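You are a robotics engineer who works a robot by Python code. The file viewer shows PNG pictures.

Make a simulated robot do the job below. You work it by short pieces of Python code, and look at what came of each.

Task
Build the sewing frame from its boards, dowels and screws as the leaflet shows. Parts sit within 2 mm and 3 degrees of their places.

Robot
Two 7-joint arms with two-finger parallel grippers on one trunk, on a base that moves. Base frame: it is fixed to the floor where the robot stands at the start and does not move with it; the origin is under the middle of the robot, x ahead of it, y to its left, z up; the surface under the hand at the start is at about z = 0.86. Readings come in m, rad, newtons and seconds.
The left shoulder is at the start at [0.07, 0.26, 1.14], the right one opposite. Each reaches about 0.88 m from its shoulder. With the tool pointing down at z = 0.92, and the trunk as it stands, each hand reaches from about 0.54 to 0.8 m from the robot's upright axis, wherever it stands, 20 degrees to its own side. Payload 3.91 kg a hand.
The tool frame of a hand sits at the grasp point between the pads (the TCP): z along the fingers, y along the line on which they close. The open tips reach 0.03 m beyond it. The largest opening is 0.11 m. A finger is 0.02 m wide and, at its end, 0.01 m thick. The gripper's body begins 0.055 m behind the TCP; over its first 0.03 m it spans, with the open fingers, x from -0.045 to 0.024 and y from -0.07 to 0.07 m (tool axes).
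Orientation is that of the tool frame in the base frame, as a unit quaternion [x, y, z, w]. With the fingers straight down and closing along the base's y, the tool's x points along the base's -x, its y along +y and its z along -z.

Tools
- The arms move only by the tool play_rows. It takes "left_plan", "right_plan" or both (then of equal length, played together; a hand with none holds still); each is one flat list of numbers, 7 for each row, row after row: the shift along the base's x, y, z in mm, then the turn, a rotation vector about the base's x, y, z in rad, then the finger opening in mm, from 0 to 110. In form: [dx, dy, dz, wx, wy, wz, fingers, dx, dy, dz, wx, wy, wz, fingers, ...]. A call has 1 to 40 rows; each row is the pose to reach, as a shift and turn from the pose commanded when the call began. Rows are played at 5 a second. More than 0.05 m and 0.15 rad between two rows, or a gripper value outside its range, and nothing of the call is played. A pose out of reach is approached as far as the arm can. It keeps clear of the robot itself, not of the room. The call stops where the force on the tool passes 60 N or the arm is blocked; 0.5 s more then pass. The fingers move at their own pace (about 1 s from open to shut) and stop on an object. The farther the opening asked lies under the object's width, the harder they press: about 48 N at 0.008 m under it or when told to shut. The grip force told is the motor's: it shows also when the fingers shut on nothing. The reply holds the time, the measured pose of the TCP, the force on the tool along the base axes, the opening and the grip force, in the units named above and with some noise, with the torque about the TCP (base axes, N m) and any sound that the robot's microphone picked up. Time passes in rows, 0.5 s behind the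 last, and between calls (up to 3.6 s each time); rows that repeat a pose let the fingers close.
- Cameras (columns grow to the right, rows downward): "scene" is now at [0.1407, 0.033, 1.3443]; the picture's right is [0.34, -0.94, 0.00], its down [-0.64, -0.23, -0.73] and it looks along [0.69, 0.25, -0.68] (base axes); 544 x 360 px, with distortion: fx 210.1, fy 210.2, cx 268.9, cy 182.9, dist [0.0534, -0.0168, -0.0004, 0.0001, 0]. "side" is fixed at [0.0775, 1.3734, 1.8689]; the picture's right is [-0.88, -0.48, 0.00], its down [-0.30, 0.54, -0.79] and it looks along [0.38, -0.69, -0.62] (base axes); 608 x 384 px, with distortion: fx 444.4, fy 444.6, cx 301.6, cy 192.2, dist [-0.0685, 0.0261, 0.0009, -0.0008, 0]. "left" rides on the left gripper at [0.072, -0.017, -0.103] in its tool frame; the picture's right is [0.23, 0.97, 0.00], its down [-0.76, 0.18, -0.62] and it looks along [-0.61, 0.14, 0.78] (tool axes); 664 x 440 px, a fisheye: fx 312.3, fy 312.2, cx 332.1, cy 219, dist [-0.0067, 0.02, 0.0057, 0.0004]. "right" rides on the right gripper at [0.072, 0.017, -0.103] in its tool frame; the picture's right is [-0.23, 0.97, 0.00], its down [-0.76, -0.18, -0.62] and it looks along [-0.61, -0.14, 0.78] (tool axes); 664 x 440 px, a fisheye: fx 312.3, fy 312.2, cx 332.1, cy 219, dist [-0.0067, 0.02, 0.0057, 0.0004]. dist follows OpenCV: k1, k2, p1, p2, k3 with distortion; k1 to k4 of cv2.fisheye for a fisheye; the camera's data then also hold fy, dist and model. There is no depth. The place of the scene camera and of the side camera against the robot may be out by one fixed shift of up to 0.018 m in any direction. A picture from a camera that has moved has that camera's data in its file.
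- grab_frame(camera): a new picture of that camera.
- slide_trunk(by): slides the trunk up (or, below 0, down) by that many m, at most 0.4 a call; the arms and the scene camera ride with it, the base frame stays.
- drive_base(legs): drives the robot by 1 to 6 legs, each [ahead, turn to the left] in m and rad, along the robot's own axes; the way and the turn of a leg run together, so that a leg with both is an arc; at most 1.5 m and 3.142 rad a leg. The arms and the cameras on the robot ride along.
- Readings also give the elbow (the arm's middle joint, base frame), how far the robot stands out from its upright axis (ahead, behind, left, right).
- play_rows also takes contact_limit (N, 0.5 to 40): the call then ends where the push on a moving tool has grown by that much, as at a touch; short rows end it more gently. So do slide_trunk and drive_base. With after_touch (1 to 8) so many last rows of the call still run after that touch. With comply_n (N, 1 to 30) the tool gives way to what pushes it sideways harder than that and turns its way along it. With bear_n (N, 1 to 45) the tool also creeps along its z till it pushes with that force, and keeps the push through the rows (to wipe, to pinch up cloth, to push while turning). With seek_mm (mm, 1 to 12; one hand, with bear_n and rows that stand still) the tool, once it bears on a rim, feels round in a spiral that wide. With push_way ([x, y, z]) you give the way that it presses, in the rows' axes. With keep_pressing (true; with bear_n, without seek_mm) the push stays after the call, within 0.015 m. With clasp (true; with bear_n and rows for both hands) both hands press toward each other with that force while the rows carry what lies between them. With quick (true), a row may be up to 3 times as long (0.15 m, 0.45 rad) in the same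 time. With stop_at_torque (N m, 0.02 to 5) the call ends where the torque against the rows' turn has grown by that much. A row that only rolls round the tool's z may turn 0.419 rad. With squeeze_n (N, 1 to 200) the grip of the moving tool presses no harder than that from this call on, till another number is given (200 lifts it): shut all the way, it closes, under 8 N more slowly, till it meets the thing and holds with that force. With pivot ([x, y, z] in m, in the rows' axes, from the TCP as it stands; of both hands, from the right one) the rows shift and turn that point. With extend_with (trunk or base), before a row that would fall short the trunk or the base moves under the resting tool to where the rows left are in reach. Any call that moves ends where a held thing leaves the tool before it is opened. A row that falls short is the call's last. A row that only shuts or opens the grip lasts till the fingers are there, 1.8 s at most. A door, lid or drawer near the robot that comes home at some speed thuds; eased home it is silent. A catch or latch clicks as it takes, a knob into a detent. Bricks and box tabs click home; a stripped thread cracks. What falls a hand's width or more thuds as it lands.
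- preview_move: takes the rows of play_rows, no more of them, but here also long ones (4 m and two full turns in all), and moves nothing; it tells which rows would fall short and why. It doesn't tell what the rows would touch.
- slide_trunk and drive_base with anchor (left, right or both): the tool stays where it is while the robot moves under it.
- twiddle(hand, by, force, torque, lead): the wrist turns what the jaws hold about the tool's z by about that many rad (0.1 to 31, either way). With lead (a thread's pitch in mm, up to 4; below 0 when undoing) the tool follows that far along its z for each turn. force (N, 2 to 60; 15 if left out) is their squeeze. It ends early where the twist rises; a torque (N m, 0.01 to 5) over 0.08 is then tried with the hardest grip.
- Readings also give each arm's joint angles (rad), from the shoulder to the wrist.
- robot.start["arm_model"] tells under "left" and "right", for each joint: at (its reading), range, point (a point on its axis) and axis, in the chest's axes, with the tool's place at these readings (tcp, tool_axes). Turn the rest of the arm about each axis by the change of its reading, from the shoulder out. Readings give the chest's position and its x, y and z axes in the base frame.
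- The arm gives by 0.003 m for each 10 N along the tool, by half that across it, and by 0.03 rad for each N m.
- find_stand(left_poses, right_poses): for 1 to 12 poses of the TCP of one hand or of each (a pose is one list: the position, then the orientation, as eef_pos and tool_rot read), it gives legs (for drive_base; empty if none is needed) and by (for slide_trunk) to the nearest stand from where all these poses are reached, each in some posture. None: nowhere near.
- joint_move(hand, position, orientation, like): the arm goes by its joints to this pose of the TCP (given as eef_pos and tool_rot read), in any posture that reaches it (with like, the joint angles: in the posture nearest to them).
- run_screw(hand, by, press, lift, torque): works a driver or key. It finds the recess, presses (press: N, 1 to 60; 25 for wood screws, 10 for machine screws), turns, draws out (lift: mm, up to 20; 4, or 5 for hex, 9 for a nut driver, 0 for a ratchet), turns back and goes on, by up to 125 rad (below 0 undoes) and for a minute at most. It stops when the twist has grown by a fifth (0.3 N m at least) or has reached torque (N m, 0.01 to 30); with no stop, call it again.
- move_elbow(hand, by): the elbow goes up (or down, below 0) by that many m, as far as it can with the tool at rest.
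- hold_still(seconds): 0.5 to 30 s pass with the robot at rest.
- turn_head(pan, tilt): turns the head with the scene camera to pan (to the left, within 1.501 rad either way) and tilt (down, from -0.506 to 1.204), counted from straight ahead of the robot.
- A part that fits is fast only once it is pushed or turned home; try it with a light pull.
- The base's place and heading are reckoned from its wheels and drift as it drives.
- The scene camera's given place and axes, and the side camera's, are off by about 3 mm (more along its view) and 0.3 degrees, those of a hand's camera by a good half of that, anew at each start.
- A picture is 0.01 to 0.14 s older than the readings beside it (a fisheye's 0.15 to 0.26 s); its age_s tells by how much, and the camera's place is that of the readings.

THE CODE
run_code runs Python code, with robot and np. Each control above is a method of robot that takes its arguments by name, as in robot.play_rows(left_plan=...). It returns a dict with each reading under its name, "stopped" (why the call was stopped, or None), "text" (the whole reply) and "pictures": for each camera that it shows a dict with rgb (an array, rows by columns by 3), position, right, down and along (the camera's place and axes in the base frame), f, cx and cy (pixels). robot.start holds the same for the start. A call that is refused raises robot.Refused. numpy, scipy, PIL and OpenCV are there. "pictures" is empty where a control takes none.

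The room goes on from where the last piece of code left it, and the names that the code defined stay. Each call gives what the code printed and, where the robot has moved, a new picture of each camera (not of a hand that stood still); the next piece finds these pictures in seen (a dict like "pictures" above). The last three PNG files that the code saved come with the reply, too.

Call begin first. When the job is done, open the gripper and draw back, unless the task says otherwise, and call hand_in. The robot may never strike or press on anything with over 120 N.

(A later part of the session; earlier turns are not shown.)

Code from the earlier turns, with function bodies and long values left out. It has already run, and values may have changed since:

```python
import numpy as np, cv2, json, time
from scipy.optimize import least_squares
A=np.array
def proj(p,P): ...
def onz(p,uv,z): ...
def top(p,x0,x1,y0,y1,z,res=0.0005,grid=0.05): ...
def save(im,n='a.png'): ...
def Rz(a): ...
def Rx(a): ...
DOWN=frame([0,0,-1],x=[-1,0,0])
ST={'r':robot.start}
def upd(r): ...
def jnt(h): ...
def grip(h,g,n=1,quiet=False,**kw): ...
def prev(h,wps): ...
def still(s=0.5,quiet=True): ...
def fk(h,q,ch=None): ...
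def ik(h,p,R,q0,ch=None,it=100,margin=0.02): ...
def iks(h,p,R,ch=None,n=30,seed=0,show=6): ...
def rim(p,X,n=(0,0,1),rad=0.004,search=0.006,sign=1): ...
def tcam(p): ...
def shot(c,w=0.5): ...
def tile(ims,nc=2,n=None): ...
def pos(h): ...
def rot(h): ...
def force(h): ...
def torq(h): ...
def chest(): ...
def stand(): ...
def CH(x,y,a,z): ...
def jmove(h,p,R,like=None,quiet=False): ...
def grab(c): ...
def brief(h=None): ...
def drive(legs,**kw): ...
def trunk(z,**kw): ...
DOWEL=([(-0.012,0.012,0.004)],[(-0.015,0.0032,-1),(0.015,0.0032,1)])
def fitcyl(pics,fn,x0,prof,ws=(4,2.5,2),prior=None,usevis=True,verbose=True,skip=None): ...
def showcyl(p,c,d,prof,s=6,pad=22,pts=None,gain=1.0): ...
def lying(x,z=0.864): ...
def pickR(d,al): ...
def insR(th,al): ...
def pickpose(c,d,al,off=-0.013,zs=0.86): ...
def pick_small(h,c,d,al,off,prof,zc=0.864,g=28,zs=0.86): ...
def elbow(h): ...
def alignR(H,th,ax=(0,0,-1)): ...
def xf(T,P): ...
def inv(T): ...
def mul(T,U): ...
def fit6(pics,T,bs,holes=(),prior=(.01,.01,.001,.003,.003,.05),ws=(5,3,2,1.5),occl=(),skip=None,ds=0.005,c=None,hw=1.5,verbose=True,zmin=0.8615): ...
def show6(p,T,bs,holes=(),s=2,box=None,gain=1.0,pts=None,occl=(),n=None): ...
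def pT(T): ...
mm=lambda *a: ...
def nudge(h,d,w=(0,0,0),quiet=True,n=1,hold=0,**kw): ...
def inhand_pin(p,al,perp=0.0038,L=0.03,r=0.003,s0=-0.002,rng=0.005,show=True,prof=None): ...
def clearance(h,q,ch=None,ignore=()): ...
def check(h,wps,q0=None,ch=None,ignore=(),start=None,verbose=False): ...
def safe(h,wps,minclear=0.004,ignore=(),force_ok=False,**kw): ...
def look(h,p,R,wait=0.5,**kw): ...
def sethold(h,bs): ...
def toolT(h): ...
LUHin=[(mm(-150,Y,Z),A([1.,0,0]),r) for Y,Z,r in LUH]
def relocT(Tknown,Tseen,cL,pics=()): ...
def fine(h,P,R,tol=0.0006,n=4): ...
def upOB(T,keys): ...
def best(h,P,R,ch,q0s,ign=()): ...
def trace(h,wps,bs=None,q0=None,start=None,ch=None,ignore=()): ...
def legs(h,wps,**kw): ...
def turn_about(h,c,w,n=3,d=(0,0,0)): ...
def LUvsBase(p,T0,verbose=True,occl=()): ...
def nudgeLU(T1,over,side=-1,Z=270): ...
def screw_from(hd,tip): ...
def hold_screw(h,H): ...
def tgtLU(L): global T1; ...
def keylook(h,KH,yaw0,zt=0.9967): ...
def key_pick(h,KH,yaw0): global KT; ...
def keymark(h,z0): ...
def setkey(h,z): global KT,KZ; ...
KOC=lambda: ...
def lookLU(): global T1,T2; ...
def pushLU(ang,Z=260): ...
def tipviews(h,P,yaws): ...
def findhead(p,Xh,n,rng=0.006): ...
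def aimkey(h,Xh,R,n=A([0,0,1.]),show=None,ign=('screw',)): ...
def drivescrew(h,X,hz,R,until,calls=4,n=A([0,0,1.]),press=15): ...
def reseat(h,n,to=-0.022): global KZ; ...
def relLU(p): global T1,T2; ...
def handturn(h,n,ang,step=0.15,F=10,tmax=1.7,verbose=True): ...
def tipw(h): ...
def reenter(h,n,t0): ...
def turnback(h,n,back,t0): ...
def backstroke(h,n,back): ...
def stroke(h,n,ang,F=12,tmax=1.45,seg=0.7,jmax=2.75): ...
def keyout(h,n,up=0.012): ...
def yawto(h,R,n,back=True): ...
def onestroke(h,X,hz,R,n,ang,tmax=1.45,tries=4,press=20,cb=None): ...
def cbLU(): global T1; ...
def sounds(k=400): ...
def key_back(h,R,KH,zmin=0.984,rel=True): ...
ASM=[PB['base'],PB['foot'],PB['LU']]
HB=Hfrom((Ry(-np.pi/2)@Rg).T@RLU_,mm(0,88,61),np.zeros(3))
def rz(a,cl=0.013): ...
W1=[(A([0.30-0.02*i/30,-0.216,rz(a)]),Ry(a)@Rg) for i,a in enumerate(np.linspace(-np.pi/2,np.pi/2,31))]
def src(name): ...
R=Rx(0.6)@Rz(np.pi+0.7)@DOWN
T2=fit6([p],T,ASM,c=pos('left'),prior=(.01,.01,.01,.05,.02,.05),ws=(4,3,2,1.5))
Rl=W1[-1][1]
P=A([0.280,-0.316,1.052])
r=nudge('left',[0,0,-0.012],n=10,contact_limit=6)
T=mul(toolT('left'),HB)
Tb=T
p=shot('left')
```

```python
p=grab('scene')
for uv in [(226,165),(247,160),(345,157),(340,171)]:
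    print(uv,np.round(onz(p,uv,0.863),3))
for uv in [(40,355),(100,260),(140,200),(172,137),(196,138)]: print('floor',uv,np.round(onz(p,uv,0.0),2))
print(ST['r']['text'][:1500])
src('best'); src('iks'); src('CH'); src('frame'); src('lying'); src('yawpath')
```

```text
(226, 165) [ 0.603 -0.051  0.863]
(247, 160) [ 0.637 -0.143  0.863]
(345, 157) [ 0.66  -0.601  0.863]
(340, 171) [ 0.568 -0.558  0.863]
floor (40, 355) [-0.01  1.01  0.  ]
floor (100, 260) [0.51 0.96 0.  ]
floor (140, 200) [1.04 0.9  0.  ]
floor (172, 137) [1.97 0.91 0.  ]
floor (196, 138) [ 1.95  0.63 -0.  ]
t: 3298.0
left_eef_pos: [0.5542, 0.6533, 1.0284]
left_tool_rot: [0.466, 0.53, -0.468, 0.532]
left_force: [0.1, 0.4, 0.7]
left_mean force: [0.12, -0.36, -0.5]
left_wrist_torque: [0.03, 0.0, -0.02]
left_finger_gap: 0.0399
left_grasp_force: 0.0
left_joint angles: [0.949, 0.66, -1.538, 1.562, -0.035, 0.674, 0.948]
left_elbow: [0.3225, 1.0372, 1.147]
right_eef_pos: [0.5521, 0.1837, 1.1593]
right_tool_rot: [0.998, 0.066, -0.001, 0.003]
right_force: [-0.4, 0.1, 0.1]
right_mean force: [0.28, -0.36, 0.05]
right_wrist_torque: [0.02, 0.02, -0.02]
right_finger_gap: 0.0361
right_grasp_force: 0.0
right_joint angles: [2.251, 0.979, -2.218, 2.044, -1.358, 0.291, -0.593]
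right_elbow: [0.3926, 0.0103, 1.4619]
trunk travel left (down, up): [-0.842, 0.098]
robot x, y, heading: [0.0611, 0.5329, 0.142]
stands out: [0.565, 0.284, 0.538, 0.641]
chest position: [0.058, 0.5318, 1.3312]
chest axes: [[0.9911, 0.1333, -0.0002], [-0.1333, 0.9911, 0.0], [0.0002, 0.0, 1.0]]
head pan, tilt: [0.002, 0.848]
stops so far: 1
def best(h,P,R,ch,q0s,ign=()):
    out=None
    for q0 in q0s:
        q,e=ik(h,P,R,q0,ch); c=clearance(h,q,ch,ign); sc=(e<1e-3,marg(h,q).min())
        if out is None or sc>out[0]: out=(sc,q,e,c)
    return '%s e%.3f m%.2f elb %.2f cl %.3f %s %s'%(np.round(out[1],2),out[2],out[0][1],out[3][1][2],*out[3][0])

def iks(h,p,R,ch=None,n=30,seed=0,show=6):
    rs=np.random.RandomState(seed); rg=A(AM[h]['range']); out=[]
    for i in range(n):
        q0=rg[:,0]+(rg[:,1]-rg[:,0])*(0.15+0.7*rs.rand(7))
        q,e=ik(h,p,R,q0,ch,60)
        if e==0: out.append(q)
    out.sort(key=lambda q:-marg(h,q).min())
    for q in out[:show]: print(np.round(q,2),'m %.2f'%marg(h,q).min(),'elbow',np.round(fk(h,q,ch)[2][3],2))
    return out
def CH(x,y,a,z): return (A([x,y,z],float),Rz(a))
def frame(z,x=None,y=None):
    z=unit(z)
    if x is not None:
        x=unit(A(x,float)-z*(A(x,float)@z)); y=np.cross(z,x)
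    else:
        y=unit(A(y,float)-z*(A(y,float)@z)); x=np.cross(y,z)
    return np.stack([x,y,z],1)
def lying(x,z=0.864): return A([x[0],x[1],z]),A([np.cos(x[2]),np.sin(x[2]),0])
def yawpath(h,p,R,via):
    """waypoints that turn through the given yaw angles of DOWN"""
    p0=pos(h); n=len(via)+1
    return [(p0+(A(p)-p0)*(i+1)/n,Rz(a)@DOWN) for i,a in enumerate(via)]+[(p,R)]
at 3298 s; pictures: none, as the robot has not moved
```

```python
w=[(A([0.28,-0.12,1.06]),Rl),(A([0.30,-0.08,1.05]),Rx(0.8)@Rl),(A([0.34,-0.08,1.03]),Rz(-1.3)@pickR([1,0,0],0.2)),(A([0.44,-0.08,1.0]),Rz(-0.2)@pickR([1,0,0],0.45))]
trace('left',w)
legs('left',w); brief('left')
p=shot('left')
save(top(p,0.45,0.70,-0.35,0.02,0.863,res=0.0004),'a.png')
```

```text
[ 0.28 -0.12  1.06] [ 0.99  0.83 -1.51  1.62 -0.06  0.78  0.99] e0.000 m0.89 elb1.16 0.068 camera table | self 9.000 
[ 0.3  -0.08  1.05] [ 1.5   0.8  -1.77  1.75 -0.69  0.35  1.03] e0.000 m0.76 elb1.20 0.104 camera table | self 9.000 
[ 0.34 -0.08  1.03] [ 1.66  0.46 -1.89  1.6  -1.09  0.11  1.42] e0.000 m0.38 elb1.31 0.135 body base | self 9.000 
[ 0.44 -0.08  1.  ] [ 1.5   0.4  -1.77  1.39 -1.   -0.34  2.3 ] e0.000 m0.39 elb1.30 0.126 body base | self 9.000 
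left p [ 0.4385 -0.0802  0.9998] z [ 0.426 -0.09  -0.9  ] x [-0.883  0.177 -0.435] gap 0.0399 0.2 F [-0.2  0.9  0.1] T [-0.01  0.    0.  ] j [ 1.49  0.41 -1.75  1.4  -1.02 -0.34  2.3 ]
at 3306 s; pictures: scene, left, side, a.png
```

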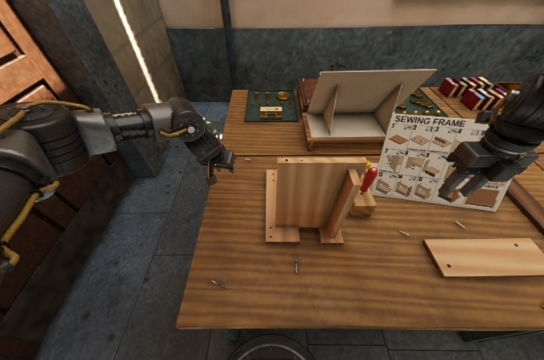

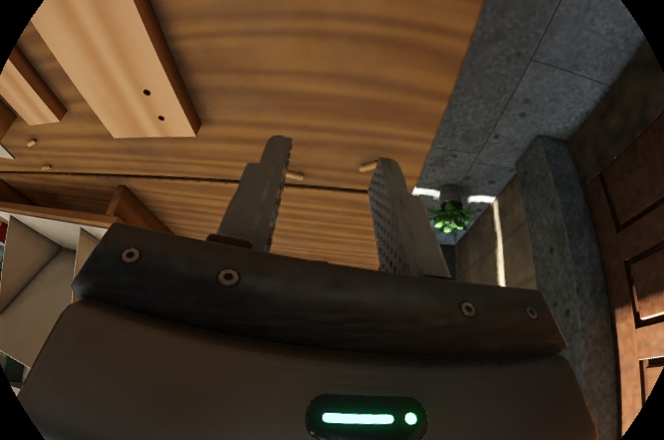

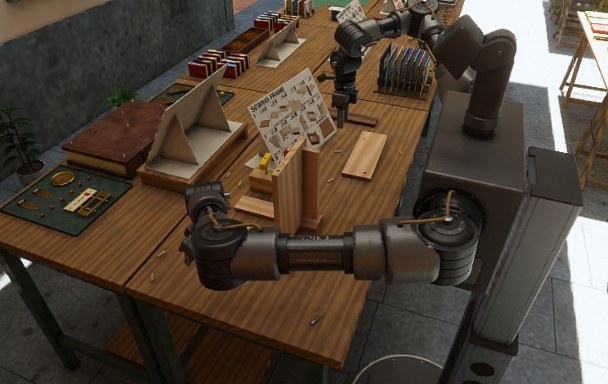

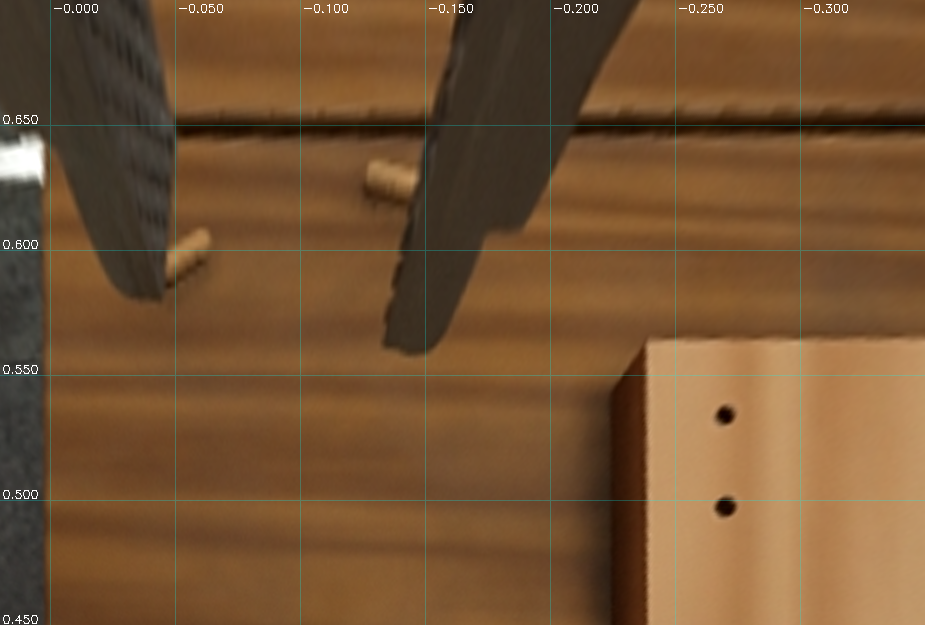

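```python
print(np.round(LUHin[0][0],4) if isinstance(LUHin[0],tuple) else LUHin[0]); print(LUHin); print(DOWEL)
al=np.deg2rad(22)
Tb=fit6([p],Tb,ASM,[h_ for h_ in LUHin],c=xf(Tb,mm(-150,28,280)),prior=(.005,.005,.001,.003,.003,.02)); pT(Tb); upOB(Tb,['base','foot','LU'])
D1=(A([0.595,-0.052,0.864]),-0.85); D2=(A([0.626,-0.141,0.864]),-1.75)
q0s=[jnt('left'),A([0.95,0.66,-1.54,1.56,-0.03,0.67,0.95]),A([1.2,0.4,-1.6,1.2,-0.5,0.3,-1.0])]
def insP(X,th,al=al,up=0.004):
    R=insR(th,al); d=A([-np.cos(al),0,np.sin(al)]); u=A([-np.sin(al),0,-np.cos(al)]); tip=A([0.01,0,0.03])+u*0.0038+d*0.028
    return X+A([0,0,up])-R@tip,R
for a in (0,-0.4,-0.6,-0.8,-1.0):
  for cz in (1.25,):
    ch=CH(-0.228,-0.252,a,cz); print('a',a,cz)
    for c,th in (D1,D2):
        P,R=pickpose(c,A([np.cos(th),np.sin(th),0]),al); print('  pick',best('left',P,R,ch,q0s,('table',)))
    for L in (mm(-150,17,50.5),):
        for th in (-0.8,-1.3):
            P,R=insP(xf(Tb,L),th); print('  ins',th,best('left',P,R,ch,q0s))
```

```text
[-0.15    0.017   0.0165]
[(array([-0.15  ,  0.017 ,  0.0165]), array([1., 0., 0.]), 0.0038), (array([-0.15  ,  0.017 ,  0.0505]), array([1., 0., 0.]), 0.0038), (array([-0.15  ,  0.0537,  0.061 ]), array([1., 0., 0.]), 0.0038), (array([-0.15  ,  0.0897,  0.061 ]), array([1., 0., 0.]), 0.0034), (array([-0.15  ,  0.0283,  0.2676]), array([1., 0., 0.]), 0.0038), (array([-0.15  ,  0.0283,  0.3015]), array([1., 0., 0.]), 0.0032)]
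([(-0.012, 0.012, 0.004)], [(-0.015, 0.0032, -1), (0.015, 0.0032, 1)])
fit n [113] med 0.27 in 0.96 d [-2.8  2.4 -1.9] [0.19 0.05 0.  ]
a 0 1.25
  pick [ 1.36 -0.02 -2.55  0.05 -0.37  0.98  1.77] e0.039 m0.02 elb 1.14 cl 0.156 body LU
  pick [ 1.38 -0.08 -2.55  0.05 -0.18  1.27  1.23] e0.138 m0.02 elb 1.15 cl 0.127 elbow base
  ins -0.8 [ 1.11  0.55 -2.09  2.08  0.63 -0.73 -2.19] e0.000 m0.43 elb 1.09 cl 0.031 body table
  ins -1.3 [ 1.1   0.69 -1.77  1.88 -0.03 -0.04 -2.09] e0.000 m0.64 elb 1.10 cl 0.031 body table
a -0.4 1.25
  pick [ 1.48  0.8  -1.93  0.89 -0.82  0.31  1.36] e0.000 m0.64 elb 1.21 cl 0.156 body LU
  pick [ 1.49  0.45 -2.55  0.45 -0.29  1.08  1.05] e0.042 m0.02 elb 1.20 cl 0.120 body LU
  ins -0.8 [ 0.41  0.95 -1.51  2.35  0.87 -0.68 -2.7 ] e0.000 m0.17 elb 1.03 cl 0.031 body table
  ins -1.3 [ 1.15  1.13 -2.15  2.16  0.44 -0.15 -2.2 ] e0.000 m0.35 elb 1.16 cl 0.031 body table
a -0.6 1.25
  pick [ 1.46  1.18 -1.87  1.14 -0.81  0.21  1.38] e0.000 m0.66 elb 1.22 cl 0.156 body LU
  pick [ 1.32  0.61 -2.55  0.13 -0.29  1.32  1.02] e0.002 m0.02 elb 1.15 cl 0.088 upper base
  ins -0.8 [ 0.01  1.05 -1.28  2.44  1.07 -0.56 -2.86] e0.000 m0.07 elb 1.04 cl 0.031 body table
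  ins -1.3 [ 0.99  1.35 -2.19  2.25  0.64 -0.12 -2.32] e0.000 m0.26 elb 1.18 cl 0.031 body table
a -0.8 1.25
  pick [ 1.4   1.51 -1.85  1.28 -0.76  0.2   1.38] e0.000 m0.71 elb 1.23 cl 0.156 body LU
  pick [ 1.42  0.96 -2.27  0.43 -0.84  1.03  0.47] e0.000 m0.30 elb 1.20 cl 0.079 upper base
  ins -0.8 [-0.59  1.02 -0.78  2.49  1.08 -0.4  -2.9 ] e0.000 m0.02 elb 1.06 cl 0.031 body table
  ins -1.3 [ 0.39  1.51 -1.87  2.29  0.9  -0.01 -2.42] e0.000 m0.22 elb 1.20 cl 0.031 body table
a -1.0 1.25
  pick [ 0.51  1.79 -1.46  1.38 -0.25  0.35  1.63] e0.000 m0.78 elb 1.30 cl 0.140 upper base
  pick [ 1.34  1.29 -2.02  0.54 -0.99  0.9   0.29] e0.000 m0.47 elb 1.21 cl 0.062 upper base
  ins -0.8 [-1.03  0.9  -0.48  2.49  1.11 -0.21 -2.85] e0.000 m0.02 elb 1.10 cl 0.031 body table
  ins -1.3 [ 0.14  1.5  -2.04  2.28  1.35  0.13 -2.46] e0.000 m0.12 elb 1.20 cl 0.031 body table
at 3306 s; pictures: none, as the robot has not moved
```

```python
def sweep(h,q,stands):
    worst=(9,)
    for s in stands:
        c,el=clearance(h,q,CH(*s)); 
        if c[0]<worst[0]: worst=(round(float(c[0]),3),c[1],c[2],np.round(s,2))
    return worst
s0=stand(); print(s0)
for cz in (1.28,1.33):
    ch=CH(-0.228,-0.252,-0.8,cz); print(cz)
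    for c,th in (D1,D2):
        P,R=pickpose(c,A([np.cos(th),np.sin(th),0]),al); print('  pick',best('left',P,R,ch,q0s,('table',)))
    for L in (mm(-150,17,50.5),mm(-150,17,16.5)):
        for th in (-1.3,-1.5):
            P,R=insP(xf(Tb,L),th); print('  ins',th,best('left',P,R,ch,q0s))
c0=A([s0[0],s0[1],0]); Pw=A([0.47,0.0,1.05]); Rw=pickR([np.cos(-0.85),np.sin(-0.85),0],al)
Ppre=c0+Rz(0.8)@(Pw-c0); Rpre=Rz(0.8)@Rw
q=trace('left',[(A([0.35,0.1,1.05]),rot('left')),(Ppre,Rpre)])
print(sweep('left',q,[(s0[0],s0[1],a,1.33) for a in np.linspace(0,-0.85,12)]))
print(sweep('right',A(jnt('right')),[(s0[0],s0[1],a,1.28) for a in np.linspace(0,-0.85,12)]))
```

```text
[-0.2285 -0.251   0.0062  1.3296]
1.28
  pick [ 0.84  1.47 -1.32  1.22 -0.73  0.19  1.34] e0.000 m0.74 elb 1.24 cl 0.156 body LU
  pick [ 1.32  0.93 -2.27  0.38 -0.7   1.07  0.57] e0.000 m0.30 elb 1.20 cl 0.079 upper base
  ins -1.3 [ 0.35  1.44 -1.85  2.2   0.93  0.   -2.41] e0.000 m0.31 elb 1.20 cl 0.031 body table
  ins -1.5 [ 0.48  1.5  -1.87  2.12  0.71  0.19 -2.34] e0.000 m0.40 elb 1.23 cl 0.031 body table
  ins -1.3 [ 0.23  1.39 -1.83  2.27  1.   -0.01 -2.54] e0.000 m0.24 elb 1.18 cl 0.031 body table
  ins -1.5 [ 0.4   1.47 -1.88  2.19  0.77  0.15 -2.44] e0.000 m0.32 elb 1.22 cl 0.031 body table
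1.33
  pick [ 0.8   1.39 -1.4   1.13 -0.59  0.23  1.35] e0.000 m0.87 elb 1.27 cl 0.156 body LU
  pick [ 1.1   0.86 -2.31  0.19 -0.23  1.2   0.96] e0.000 m0.15 elb 1.19 cl 0.075 upper base
  ins -1.3 [ 0.29  1.32 -1.84  2.04  0.97  0.03 -2.37] e0.000 m0.47 elb 1.21 cl 0.031 body table
  ins -1.5 [ 0.41  1.38 -1.86  1.96  0.78  0.22 -2.32] e0.000 m0.55 elb 1.23 cl 0.031 body table
  ins -1.3 [ 0.2   1.28 -1.82  2.1   1.03  0.02 -2.48] e0.000 m0.41 elb 1.20 cl 0.031 body table
  ins -1.5 [ 0.34  1.35 -1.86  2.03  0.82  0.18 -2.42] e0.000 m0.48 elb 1.22 cl 0.031 body table
[0.35 0.1  1.05] [ 1.59  0.94 -1.74  1.84 -1.06 -0.3   2.2 ] e0.000 m0.41 elb1.30 0.148 forearm base | self 9.000 
[0.078 0.425 1.05 ] [ 1.62  1.88 -1.72  1.8  -1.09  0.02  1.43] e0.000 m0.37 elb1.32 0.237 body table | self 9.000 
(0.223, 'body', 'base', array([-0.23, -0.25, -0.85,  1.33]))
(0.127, 'body', 'base', array([-0.23, -0.25,  0.  ,  1.28]))
at 3306 s; pictures: none, as the robot has not moved
```

```python
legs('left',[(A([0.35,0.1,1.05]),rot('left')),(Ppre,Rpre)])
drive([[0,-0.88]]); trunk(1.31)
upd(robot.turn_head(pan=0.85,tilt=0.85))
brief('left')
p=look('left',A([0.50,-0.10,1.02]),pickR([np.cos(-0.85),np.sin(-0.85),0],al))
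save(show6(p,Tb,ASM,LUHin,s=2,box=(0,0,664,440)),'a.png')
```

```text
stand [-0.2277 -0.2507 -0.886   1.3243] None
stand [-0.2273 -0.2499 -0.8852  1.3097] None
left p [ 0.4908 -0.0633  1.0377] z [ 0.218 -0.302 -0.928] x [-0.548  0.749 -0.373] gap 0.0399 0.2 F [-0.1 -0.5 -0.7] T [0.01 0.01 0.02] j [ 1.54  1.88 -1.65  1.8  -1.09  0.04  1.44]
at 3318 s; pictures: scene, right, left, side, a.png
```

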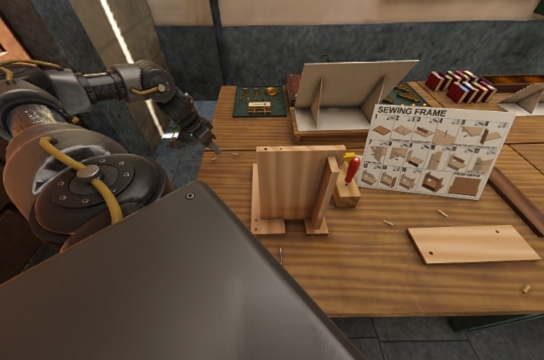

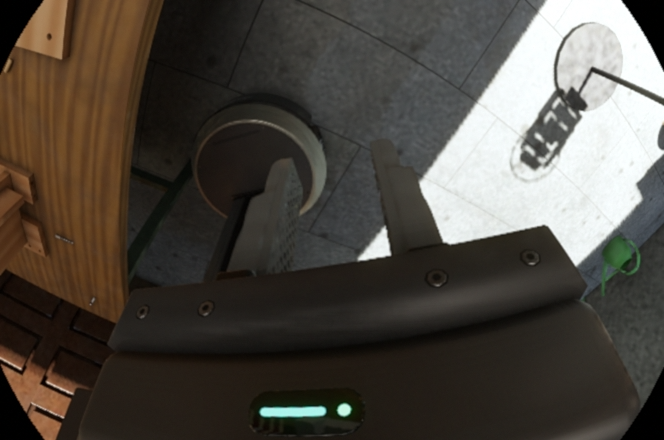

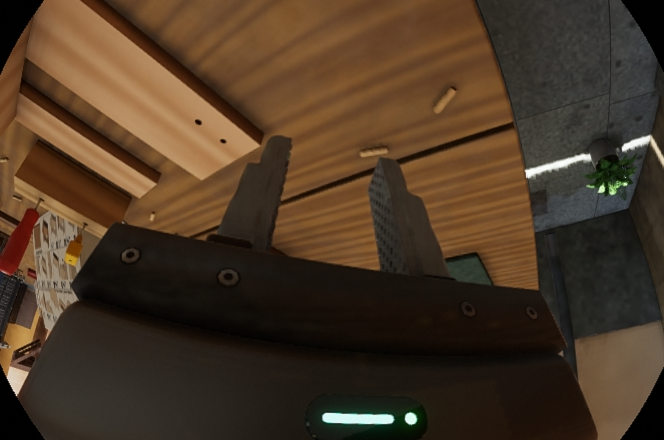

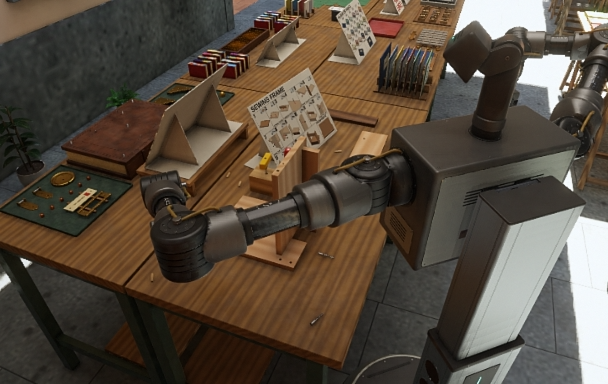

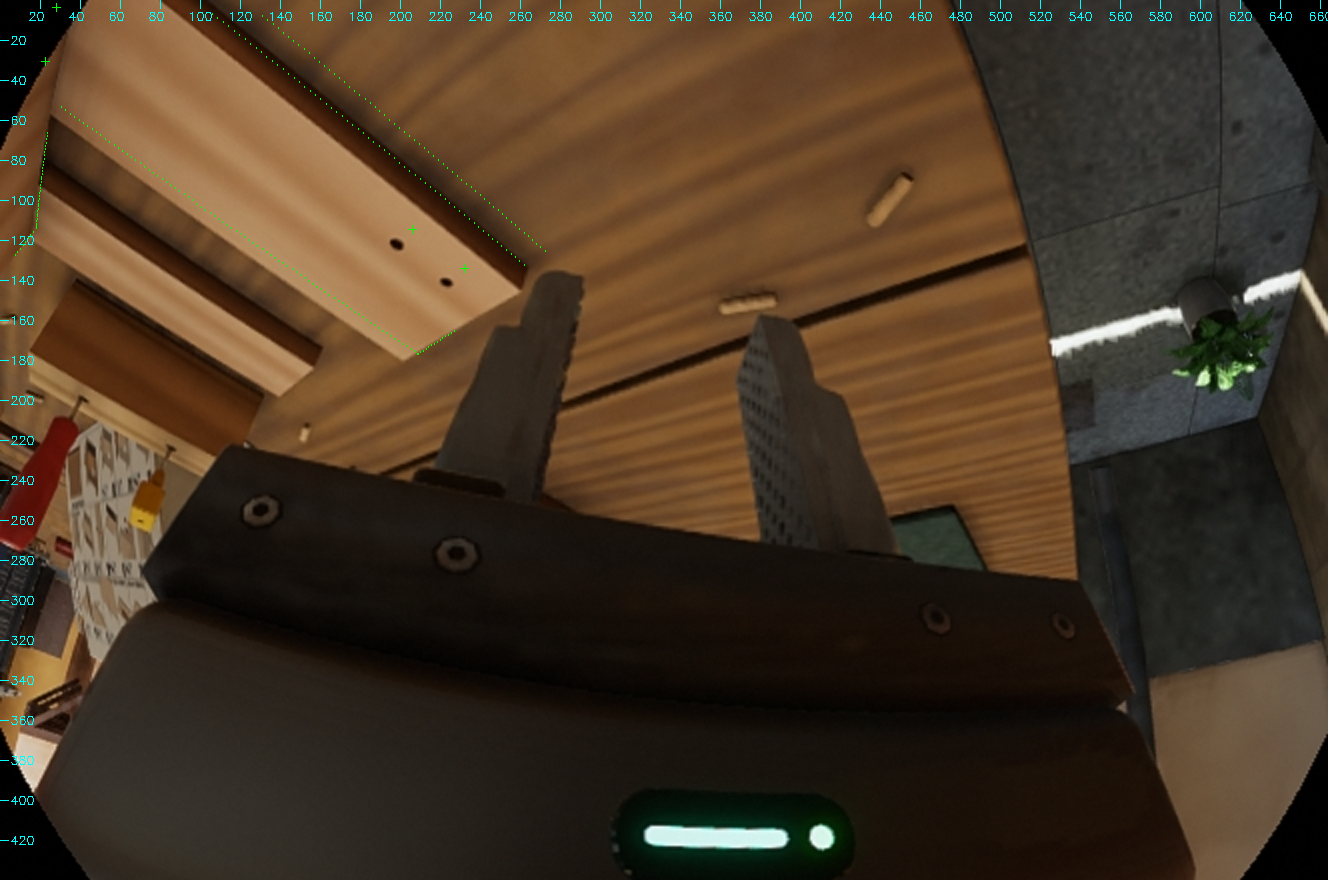

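```python
Xa=onz(p,(198,122),0.878); d=Xa-xf(Tb,LUHin[4][0]); d[2]=0; print(d)
Ts=fit6([p],(Tb[0]+d,Tb[1]),ASM,LUHin,c=xf(Tb,mm(-150,28,280)),prior=(.01,.01,.001,.002,.002,.05),ws=(6,4,2,1.5))
relocT(Tb,Ts,mm(-150,28,200),[p])
def fitdowel(p,uv0,uv1,z=0.864):
    a=onz(p,uv0,z); b=onz(p,uv1,z); c=(a+b)/2; th=np.arctan2(*(b-a)[1::-1])
    x=fitcyl([p],lambda x:lying(x,z),[c[0],c[1],th],DOWEL,prior=[.004,.004,.2]); print('dowel',np.round(x,4)); return x
x1=fitdowel(p,(453,89),(435,111)); x2=fitdowel(p,(388,149),(360,154))
save(tile([show6(p,Tb,ASM,LUHin,s=2,box=(0,0,330,220)),showcyl(p,*lying(x1),DOWEL),showcyl(p,*lying(x2),DOWEL)],3),'a.png')
```

```text
[ 0.001 -0.016  0.   ]
fit n [163] med 0.11 in 0.99 d [-0.   0.3 -0.4] [ 0.03 -0.   -1.08]
stand [-0.2279 -0.2483 -0.8664  1.3097]
n [42] med 0.44 in 0.67
dowel [ 0.5936 -0.049  -0.8755]
n [14] med 0.27 in 0.94
dowel [ 0.6288 -0.1405 -1.8574]
at 3318 s; pictures: a.png
```

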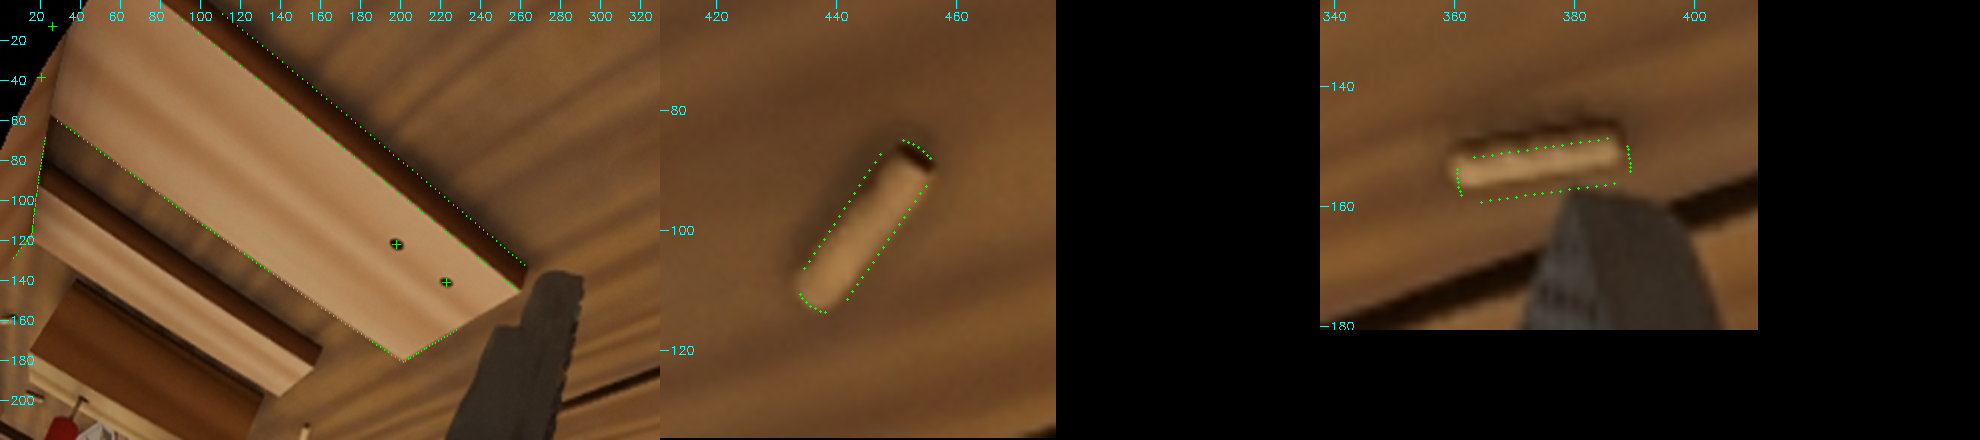

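```python
c,d=lying(x1)
H,im=pick_small('left',c,d,al,-0.014,DOWEL)
p=shot('left'); H,im2=inhand_pin(p,al,s0=-0.001)
save(tile([im,im2],2),'a.png'); brief('left'); print(H)
R=alignR(H,-1.35); X=xf(Tb,LUHin[1][0]); tipL=H[0]+H[1]*0.015
P=X+A([0,0,0.02])-R@tipL; dh=A([np.cos(-1.35),np.sin(-1.35),0])
w=[(A([0.48,-0.05,0.99]),Rz(-0.8+0.8)@DOWN),(A([0.42,-0.05,0.99]),Rz(0.9)@DOWN),(A([0.34,-0.06,0.99]),Rz(-1.35+np.pi)@DOWN),(P-dh*0.12+A([0,0,0.04]),R),(P-dh*0.05,R),(P,R)]
trace('left',w)
```

```text
n [42] med 0.39 in 0.67
refit [ 0.5928 -0.0496 -0.9205]
touch [ 0.7 -0.8  0.2] True [-0.2  0.1 -0.5]
gap 0.0061 [-0.1  0.2  0.5]
end at s=-5.6 y=1.0 score 12
left p [ 0.584  -0.0359  0.9416] z [ 0.221 -0.295 -0.93 ] x [-0.561  0.741 -0.369] gap 0.0061 48.0 F [-0.2  0.   0.1] T [0.   0.01 0.02] j [ 1.37  1.59 -1.9   1.26 -0.7   0.27  1.31]
(array([-0.0001,  0.001 ,  0.03  ]), array([-0.9272,  0.    ,  0.3746]))
[ 0.48 -0.05  0.99] [ 1.52  1.62 -1.72  1.63 -1.37 -0.01  2.44] e0.000 m0.10 elb1.30 0.131 body table | self 9.000 
[ 0.42 -0.05  0.99] [ 2.18  1.83 -2.23  1.59 -1.46 -0.04  2.99] e0.081 m0.01 elb1.25 0.157 camera base | self 9.000 
[ 0.34 -0.06  0.99] [ 2.64  2.56 -2.06  1.6  -1.46 -0.65  2.99] e0.243 m0.01 elb1.04 0.034 body table | self 9.000 
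[ 0.236 -0.099  0.965] [ 2.32  2.56 -2.22  1.47 -1.46  0.74  2.99] e0.235 m0.01 elb1.06 0.036 body table | self 9.000 
[ 0.251 -0.167  0.925] [ 2.52  2.56 -2.43  1.4  -1.34  0.65  2.99] e0.130 m0.01 elb1.05 -0.025 body table | self 9.000 
[ 0.262 -0.216  0.925] [ 2.66  2.56 -2.51  1.36 -1.33  0.58  2.99] e0.146 m0.01 elb1.03 -0.036 body table | self 9.000
at 3329 s; pictures: scene, left, side, a.png
```

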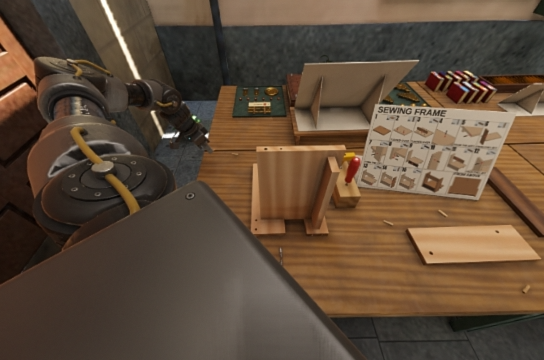

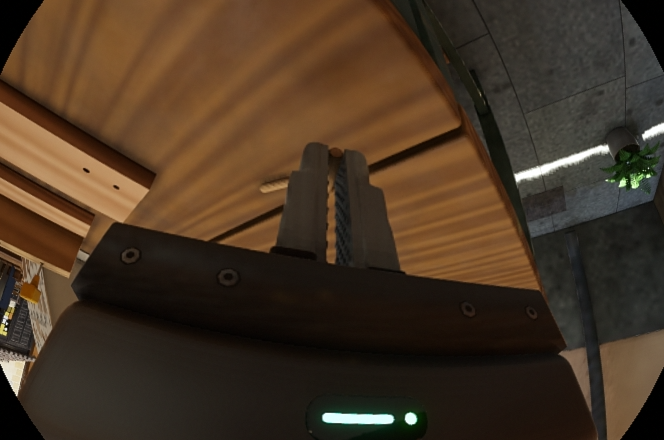

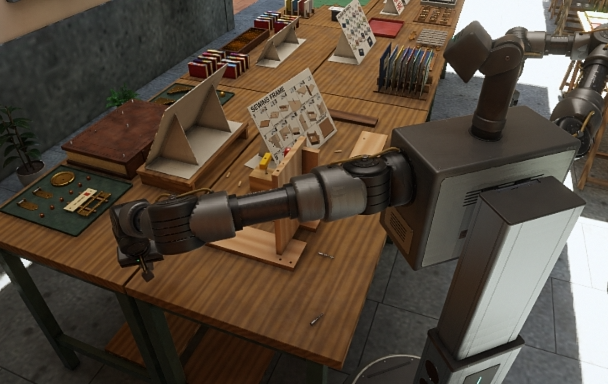

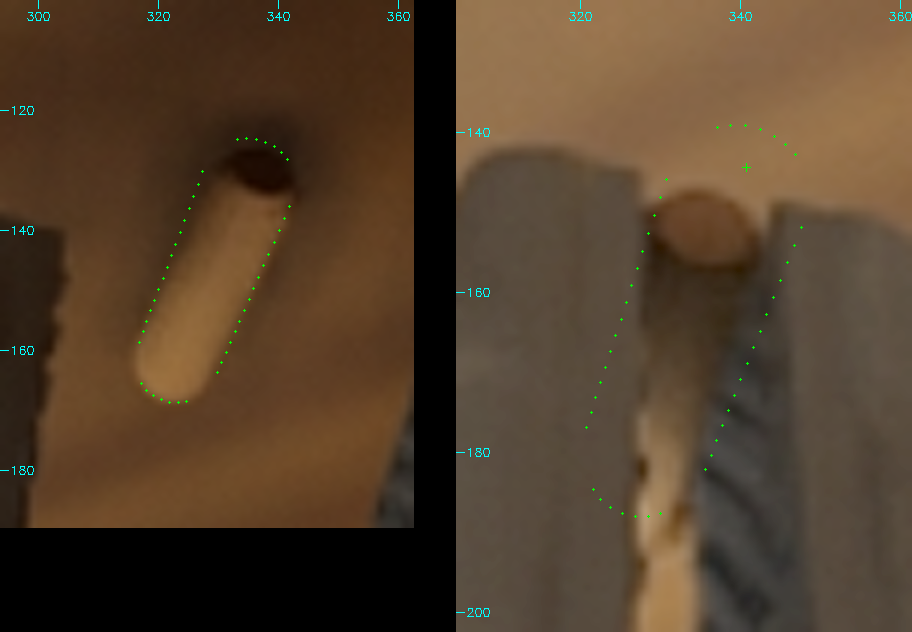

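```python
def pin_from_px(p,uv,al,perp=0.0038,L=0.03):
    tp=tcam(p); d=A([-np.cos(al),0,np.sin(al)]); u=A([-np.sin(al),0,-np.cos(al)]); K=A([0.01,0,0.03])+u*perp
    s=least_squares(lambda x:proj(tp,K+d*x[0]+A([0,x[1],0]))-A(uv),[0,0],x_scale=0.001).x
    print('end at s=%.1f y=%.1f'%tuple(s*1000)); E=K+d*s[0]+A([0,s[1],0]); H=(E+d*L/2,d)
    return H,showcyl(tp,H[0],H[1],DOWEL,s=8,pad=15,gain=1.5,pts=[E])
H,im2=pin_from_px(p,(334,151.8),al); save(im2,'a.png')
R=alignR(H,-1.35); X=xf(Tb,LUHin[1][0]); tipL=H[0]+H[1]*0.015
P=X+A([0,0,0.02])-R@tipL
w=[(A([0.50,-0.05,0.99]),Rz(-1.8)@DOWN),(A([0.42,-0.05,0.99]),Rz(-3.0)@DOWN),(A([0.34,-0.06,0.99]),Rz(-1.35-np.pi)@DOWN),(P-dh*0.12+A([0,0,0.04]),R),(P-dh*0.05,R),(P,R)]
trace('left',w)
```

```text
end at s=0.0 y=-0.8
[ 0.5  -0.05  0.99] [ 1.5   1.58 -1.7   1.53 -1.37  0.01  0.58] e0.000 m0.10 elb1.30 0.131 body table | self 9.000 
[ 0.42 -0.05  0.99] [ 1.48  1.73 -1.7   1.91 -1.36 -0.06 -0.39] e0.000 m0.10 elb1.30 0.165 body base | self 9.000 
[ 0.34 -0.06  0.99] [ 1.44  1.8  -1.71  2.24 -1.34 -0.14 -1.63] e0.000 m0.11 elb1.31 0.127 camera base | self 9.000 
[ 0.234 -0.1    0.97 ] [ 1.81  2.56 -2.46  2.16 -0.37  0.45 -2.57] e0.000 m0.01 elb1.21 0.089 body table | self 9.000 
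[ 0.249 -0.168  0.93 ] [ 2.1   2.56 -2.56  2.14 -0.53  0.26 -2.58] e0.011 m0.01 elb1.13 0.056 body table | self 9.000 
[ 0.26  -0.217  0.93 ] [ 2.26  2.56 -2.56  2.17 -0.65  0.12 -2.51] e0.023 m0.01 elb1.09 0.060 body table | self 9.000
at 3329 s; pictures: a.png
```

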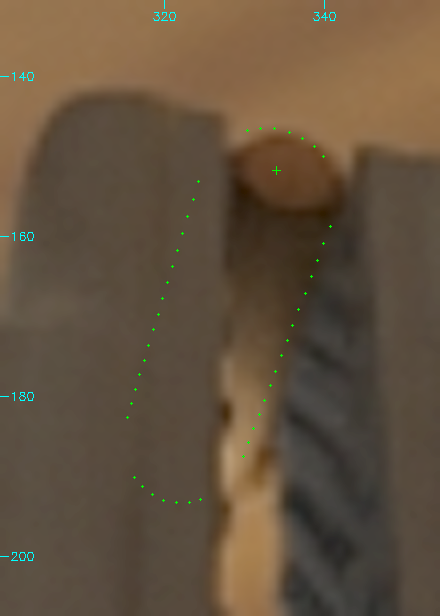

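```python
legs('left',w[:3]); brief('left')
print(prev('left',w[3:]))
q=trace('left',w[3:])
src('jmove')
qs=iks('left',*w[3],show=5)
```

```text
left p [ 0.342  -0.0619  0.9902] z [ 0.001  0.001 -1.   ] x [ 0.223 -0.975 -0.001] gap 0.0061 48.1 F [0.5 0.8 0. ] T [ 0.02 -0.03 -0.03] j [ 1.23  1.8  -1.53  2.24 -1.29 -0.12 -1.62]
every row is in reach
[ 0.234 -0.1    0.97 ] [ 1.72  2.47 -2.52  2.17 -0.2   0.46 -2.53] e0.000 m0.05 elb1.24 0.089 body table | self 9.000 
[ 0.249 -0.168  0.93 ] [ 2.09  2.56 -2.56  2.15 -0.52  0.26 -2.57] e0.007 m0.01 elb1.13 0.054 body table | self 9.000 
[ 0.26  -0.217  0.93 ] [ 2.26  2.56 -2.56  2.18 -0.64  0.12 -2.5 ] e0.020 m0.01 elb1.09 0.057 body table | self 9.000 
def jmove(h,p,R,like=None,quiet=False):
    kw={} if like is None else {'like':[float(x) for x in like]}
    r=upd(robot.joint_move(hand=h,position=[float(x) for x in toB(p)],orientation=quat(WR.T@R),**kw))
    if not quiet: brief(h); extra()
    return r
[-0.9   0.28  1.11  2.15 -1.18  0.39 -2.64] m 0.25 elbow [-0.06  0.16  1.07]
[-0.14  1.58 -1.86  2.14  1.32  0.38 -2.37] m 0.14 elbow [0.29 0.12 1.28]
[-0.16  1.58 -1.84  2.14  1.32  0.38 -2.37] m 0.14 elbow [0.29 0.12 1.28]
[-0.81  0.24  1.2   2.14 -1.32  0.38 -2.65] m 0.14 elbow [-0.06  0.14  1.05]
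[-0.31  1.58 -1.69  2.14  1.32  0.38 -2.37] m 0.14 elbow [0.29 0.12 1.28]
at 3337 s; pictures: scene, left, side
```

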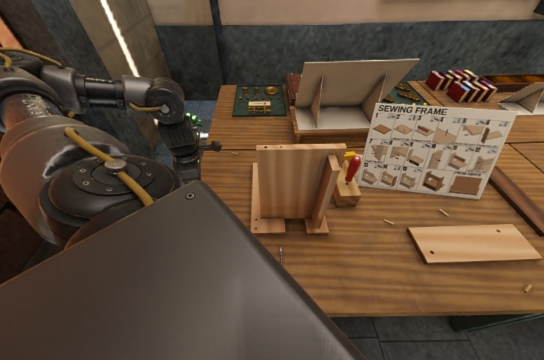

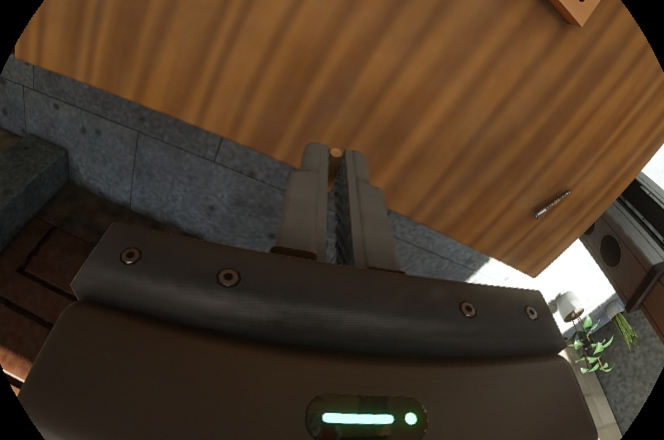

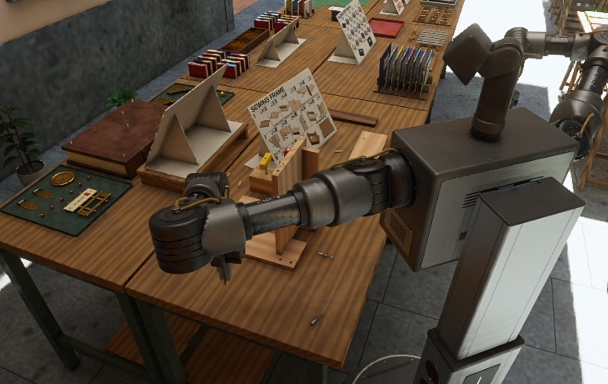

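```python
safe('left',[(w[3][0]+A([0.03,-0.01,0.01]),R)]); print(elbow('left'))
p=shot('left'); H,im2=inhand_pin(p,al,s0=-0.0,rng=0.002); tipL=H[0]+H[1]*0.015
print(prev('left',w[4:])); q=trace('left',w[4:])
save(tile([im2,show6(p,Tb,ASM,LUHin,s=2,box=(0,0,664,300))],2),'a.png')
```

```text
left p [ 0.264  -0.1111  0.9801] z [ 0.204 -0.908 -0.366] x [ 0.079 -0.358  0.93 ] gap 0.0061 47.2 F [ 0.3  0.7 -0.2] T [-0.02 -0.04  0.  ] j [ 1.76  2.43 -2.46  2.16 -0.23  0.44 -2.47]
[0.0399 0.2345 1.2297]
end at s=-0.4 y=0.1 score 38
left hand would fall short: row 1, 2 (row 1: joint 2, 3 at its end (1 is at the shoulder); short by 0.006 m and 0.0 rad; another posture of the arm reaches the last pose; with extend_with the robot looks for a place from which the rows are in reach)
[ 0.249 -0.168  0.93 ] [ 2.1   2.56 -2.56  2.15 -0.52  0.25 -2.57] e0.007 m0.01 elb1.13 0.054 body table | self 9.000 
[ 0.26  -0.217  0.93 ] [ 2.26  2.56 -2.56  2.18 -0.65  0.12 -2.5 ] e0.019 m0.01 elb1.09 0.057 body table | self 9.000
at 3340 s; pictures: scene, left, side
```

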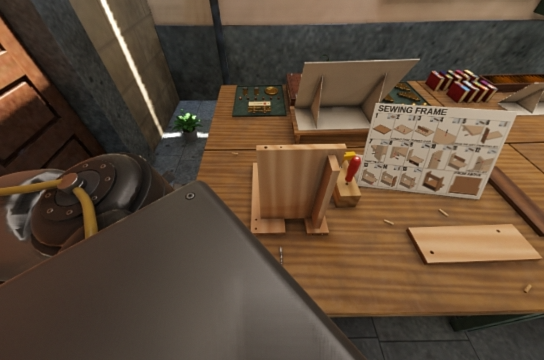

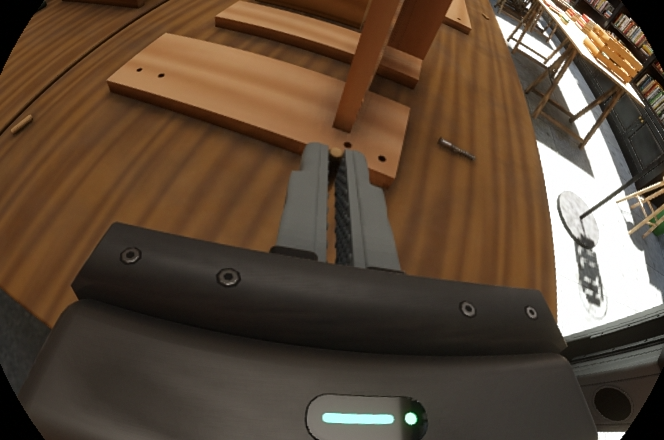

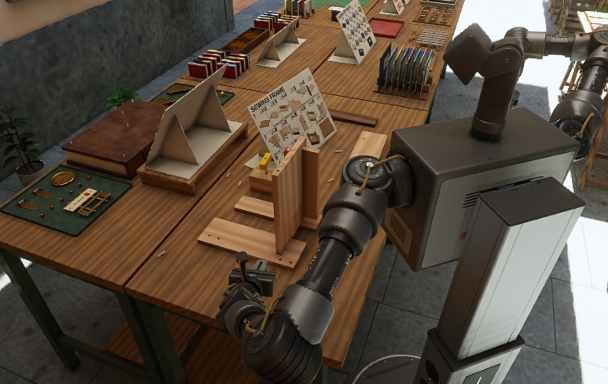

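```python
def jcheck(h,q1,q0=None,n=20):
    q0=A(jnt(h) if q0 is None else q0,float); worst=(9,); zs=[]
    for t in np.linspace(0,1,n):
        q=q0+(A(q1)-q0)*t; c,el=clearance(h,q); zs.append(fk(h,q)[0])
        if c[0]<worst[0]: worst=(round(float(c[0]),3),c[1],c[2],round(t,2))
    zs=A(zs); print('jcheck',worst,'tcp range',np.round(zs.min(0),2),np.round(zs.max(0),2))
Pq=A([0.30,-0.10,1.03])
qn,e=ik('left',Pq,R,A([0.2,1.5,-1.85,2.1,1.0,0.35,-2.4]),chest()); print(qn,e)
qa=check('left',[(Pq,R)]); print(qa); jcheck('left',qn,qa['q'])
trace('left',w[4:],q0=qn,start=(Pq,R))
```

```text
[ 0.137   1.8243 -1.9132  2.1493  1.1613  0.4176 -2.1484] 0.0
{'clear': 0.115, 'part': 'body', 'what': 'table', 'err': 0.0, 'elbow': 1.241, 'q': array([ 1.66,  2.4 , -2.24,  2.17, -0.25,  0.49, -2.31]), 'tight': []}
jcheck (0.149, 'body', 'table', np.float64(1.0)) tcp range [ 0.3  -0.1   1.03] [ 0.33 -0.08  1.06]
[ 0.249 -0.168  0.93 ] [ 0.15  1.48 -1.9   2.13  1.13  0.19 -2.39] e0.000 m0.32 elb1.24 0.049 body table | self 9.000 
[ 0.26  -0.217  0.93 ] [ 0.24  1.45 -1.83  2.16  1.    0.07 -2.39] e0.000 m0.35 elb1.23 0.049 body table | self 9.000
at 3340 s; pictures: none, as the robot has not moved
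```

```python
safe('left',[(Pq,R)],quiet=True); jmove('left',Pq,R,like=qn)
R=alignR(H,-1.35); tipL=H[0]+H[1]*0.015
X=xf(Tb,LUHin[1][0]); P=X+A([0,0,0.012])-R@tipL
p=look('left',P-dh*0.045+A([0,0,0.006]),R); brief('left')
Tb=fit6([p],Tb,ASM,LUHin,c=X,prior=(.005,.005,.001,.003,.003,.02)); upOB(Tb,['base','foot','LU'])
for k in (0,1):
    uv,Xr,dia,rms=rim(p,xf(Tb,LUHin[k][0]),A([0,0,1.]),rad=0.0038,search=0.003); print(k,np.round(xf(inv(Tb),Xr)*1000,1),dia,rms)
save(show6(p,Tb,ASM,LUHin,s=3,box=(150,0,520,220)),'a.png')
```

```text
left p [ 0.2996 -0.1008  1.0295] z [ 0.204 -0.904 -0.377] x [ 0.081 -0.368  0.926] gap 0.0061 48.4 F [ 0.1 -0.4 -0.2] T [-0.02 -0.02  0.  ] j [ 0.16  1.83 -1.93  2.15  1.16  0.42 -2.15]
left p [ 0.2505 -0.1715  0.9275] z [ 0.2   -0.904 -0.377] x [ 0.08  -0.368  0.926] gap 0.0061 48.0 F [-0.  -0.1 -0.1] T [0.01 0.04 0.02] j [ 0.16  1.48 -1.9   2.12  1.12  0.19 -2.39]
fit n [282] med 0.10 in 0.96 d [ 0.6  0.3 -0.8] [ 0.05  0.19 -0.06]
0 [-150.    17.1   15.9] 0.007561426208543358 0.16735775763829064
1 [-150.    16.7   50.1] 0.008775110371132839 0.3672170509737836
at 3346 s; pictures: scene, left, side, a.png
```

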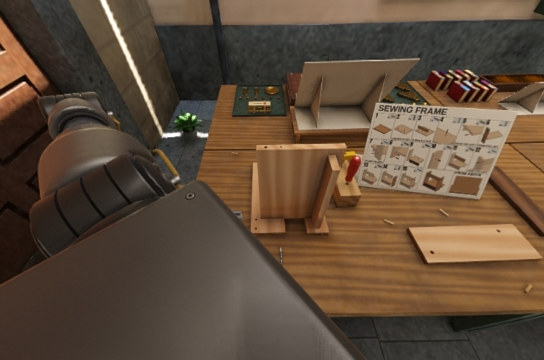

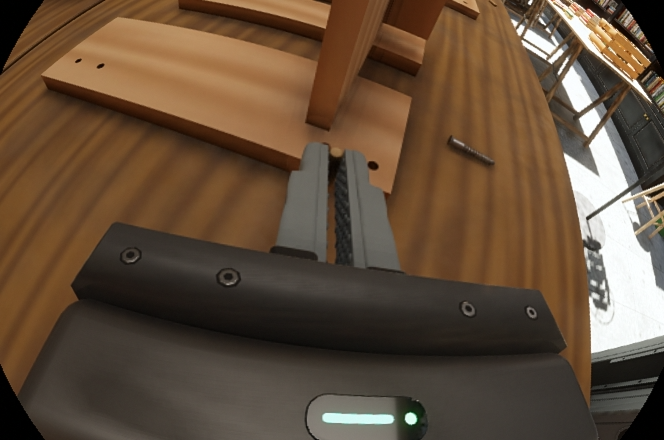

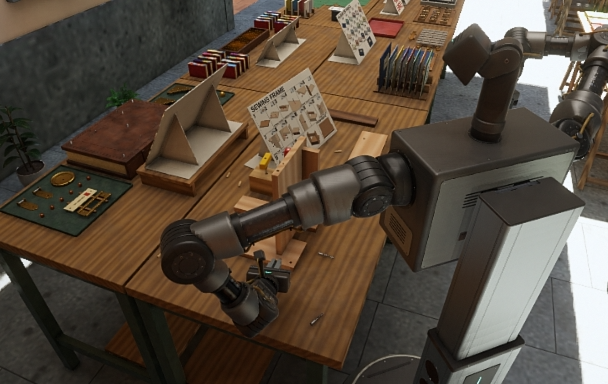

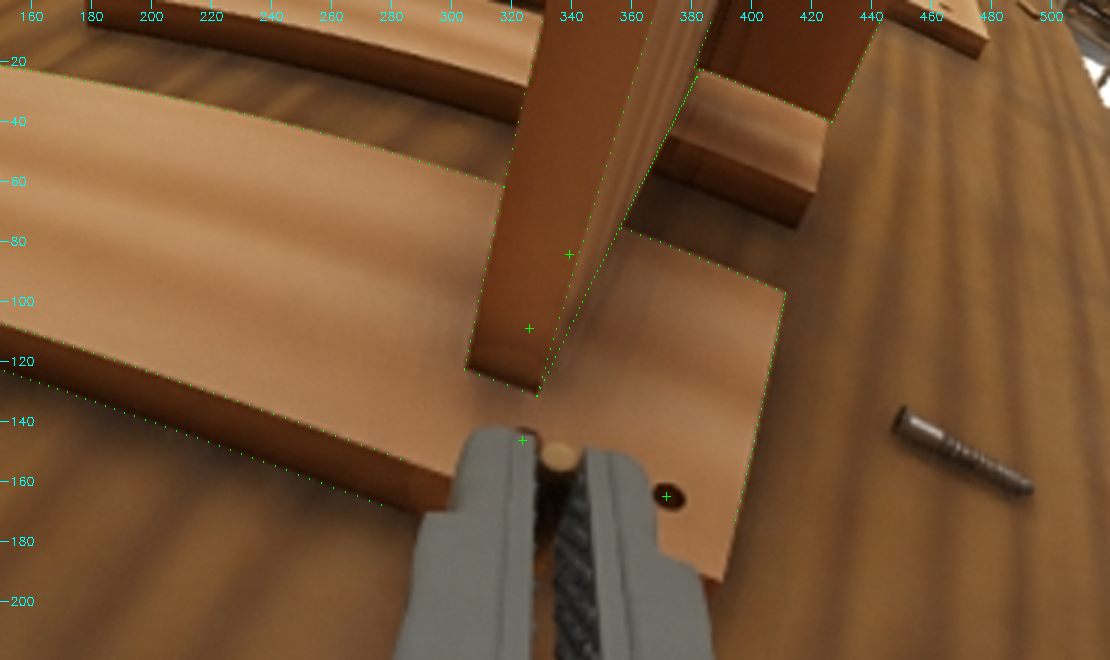

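```python
print(xf(Tb,LUHin[1][0]))
X=xf(Tb,LUHin[1][0]); X[2]=0.878
safe('left',[(X+A([0,0,0.006])-dh*0.008-R@tipL,R)],step=0.01,quiet=True)
nudge('left',[0,0,-0.012],n=10,contact_limit=2.0); still(0.5)
tp_=pos('left')+rot('left')@tipL; print('touch z',tp_,force('left'))
p=shot('left')
T2=fit6([p],Tb,ASM,LUHin[:1],c=X,prior=(.005,.005,.003,.003,.003,.02)); print(xf(T2,LUHin[1][0]))
save(show6(p,T2,ASM,LUHin,s=3,box=(150,40,520,260),pts=[tp_]),'a.png')
nudge('left',[0,0,0.004])
```

```text
[ 0.2675 -0.2433  0.8774]
touch z [ 0.2664 -0.2346  0.8783] [-0.2012  0.0924  0.56  ]
fit n [243] med 0.08 in 0.98 d [0.2 0.4 0.5] [0.04 0.01 0.02]
[ 0.2677 -0.2429  0.878 ]
at 3351 s; pictures: scene, left, side, a.png
```

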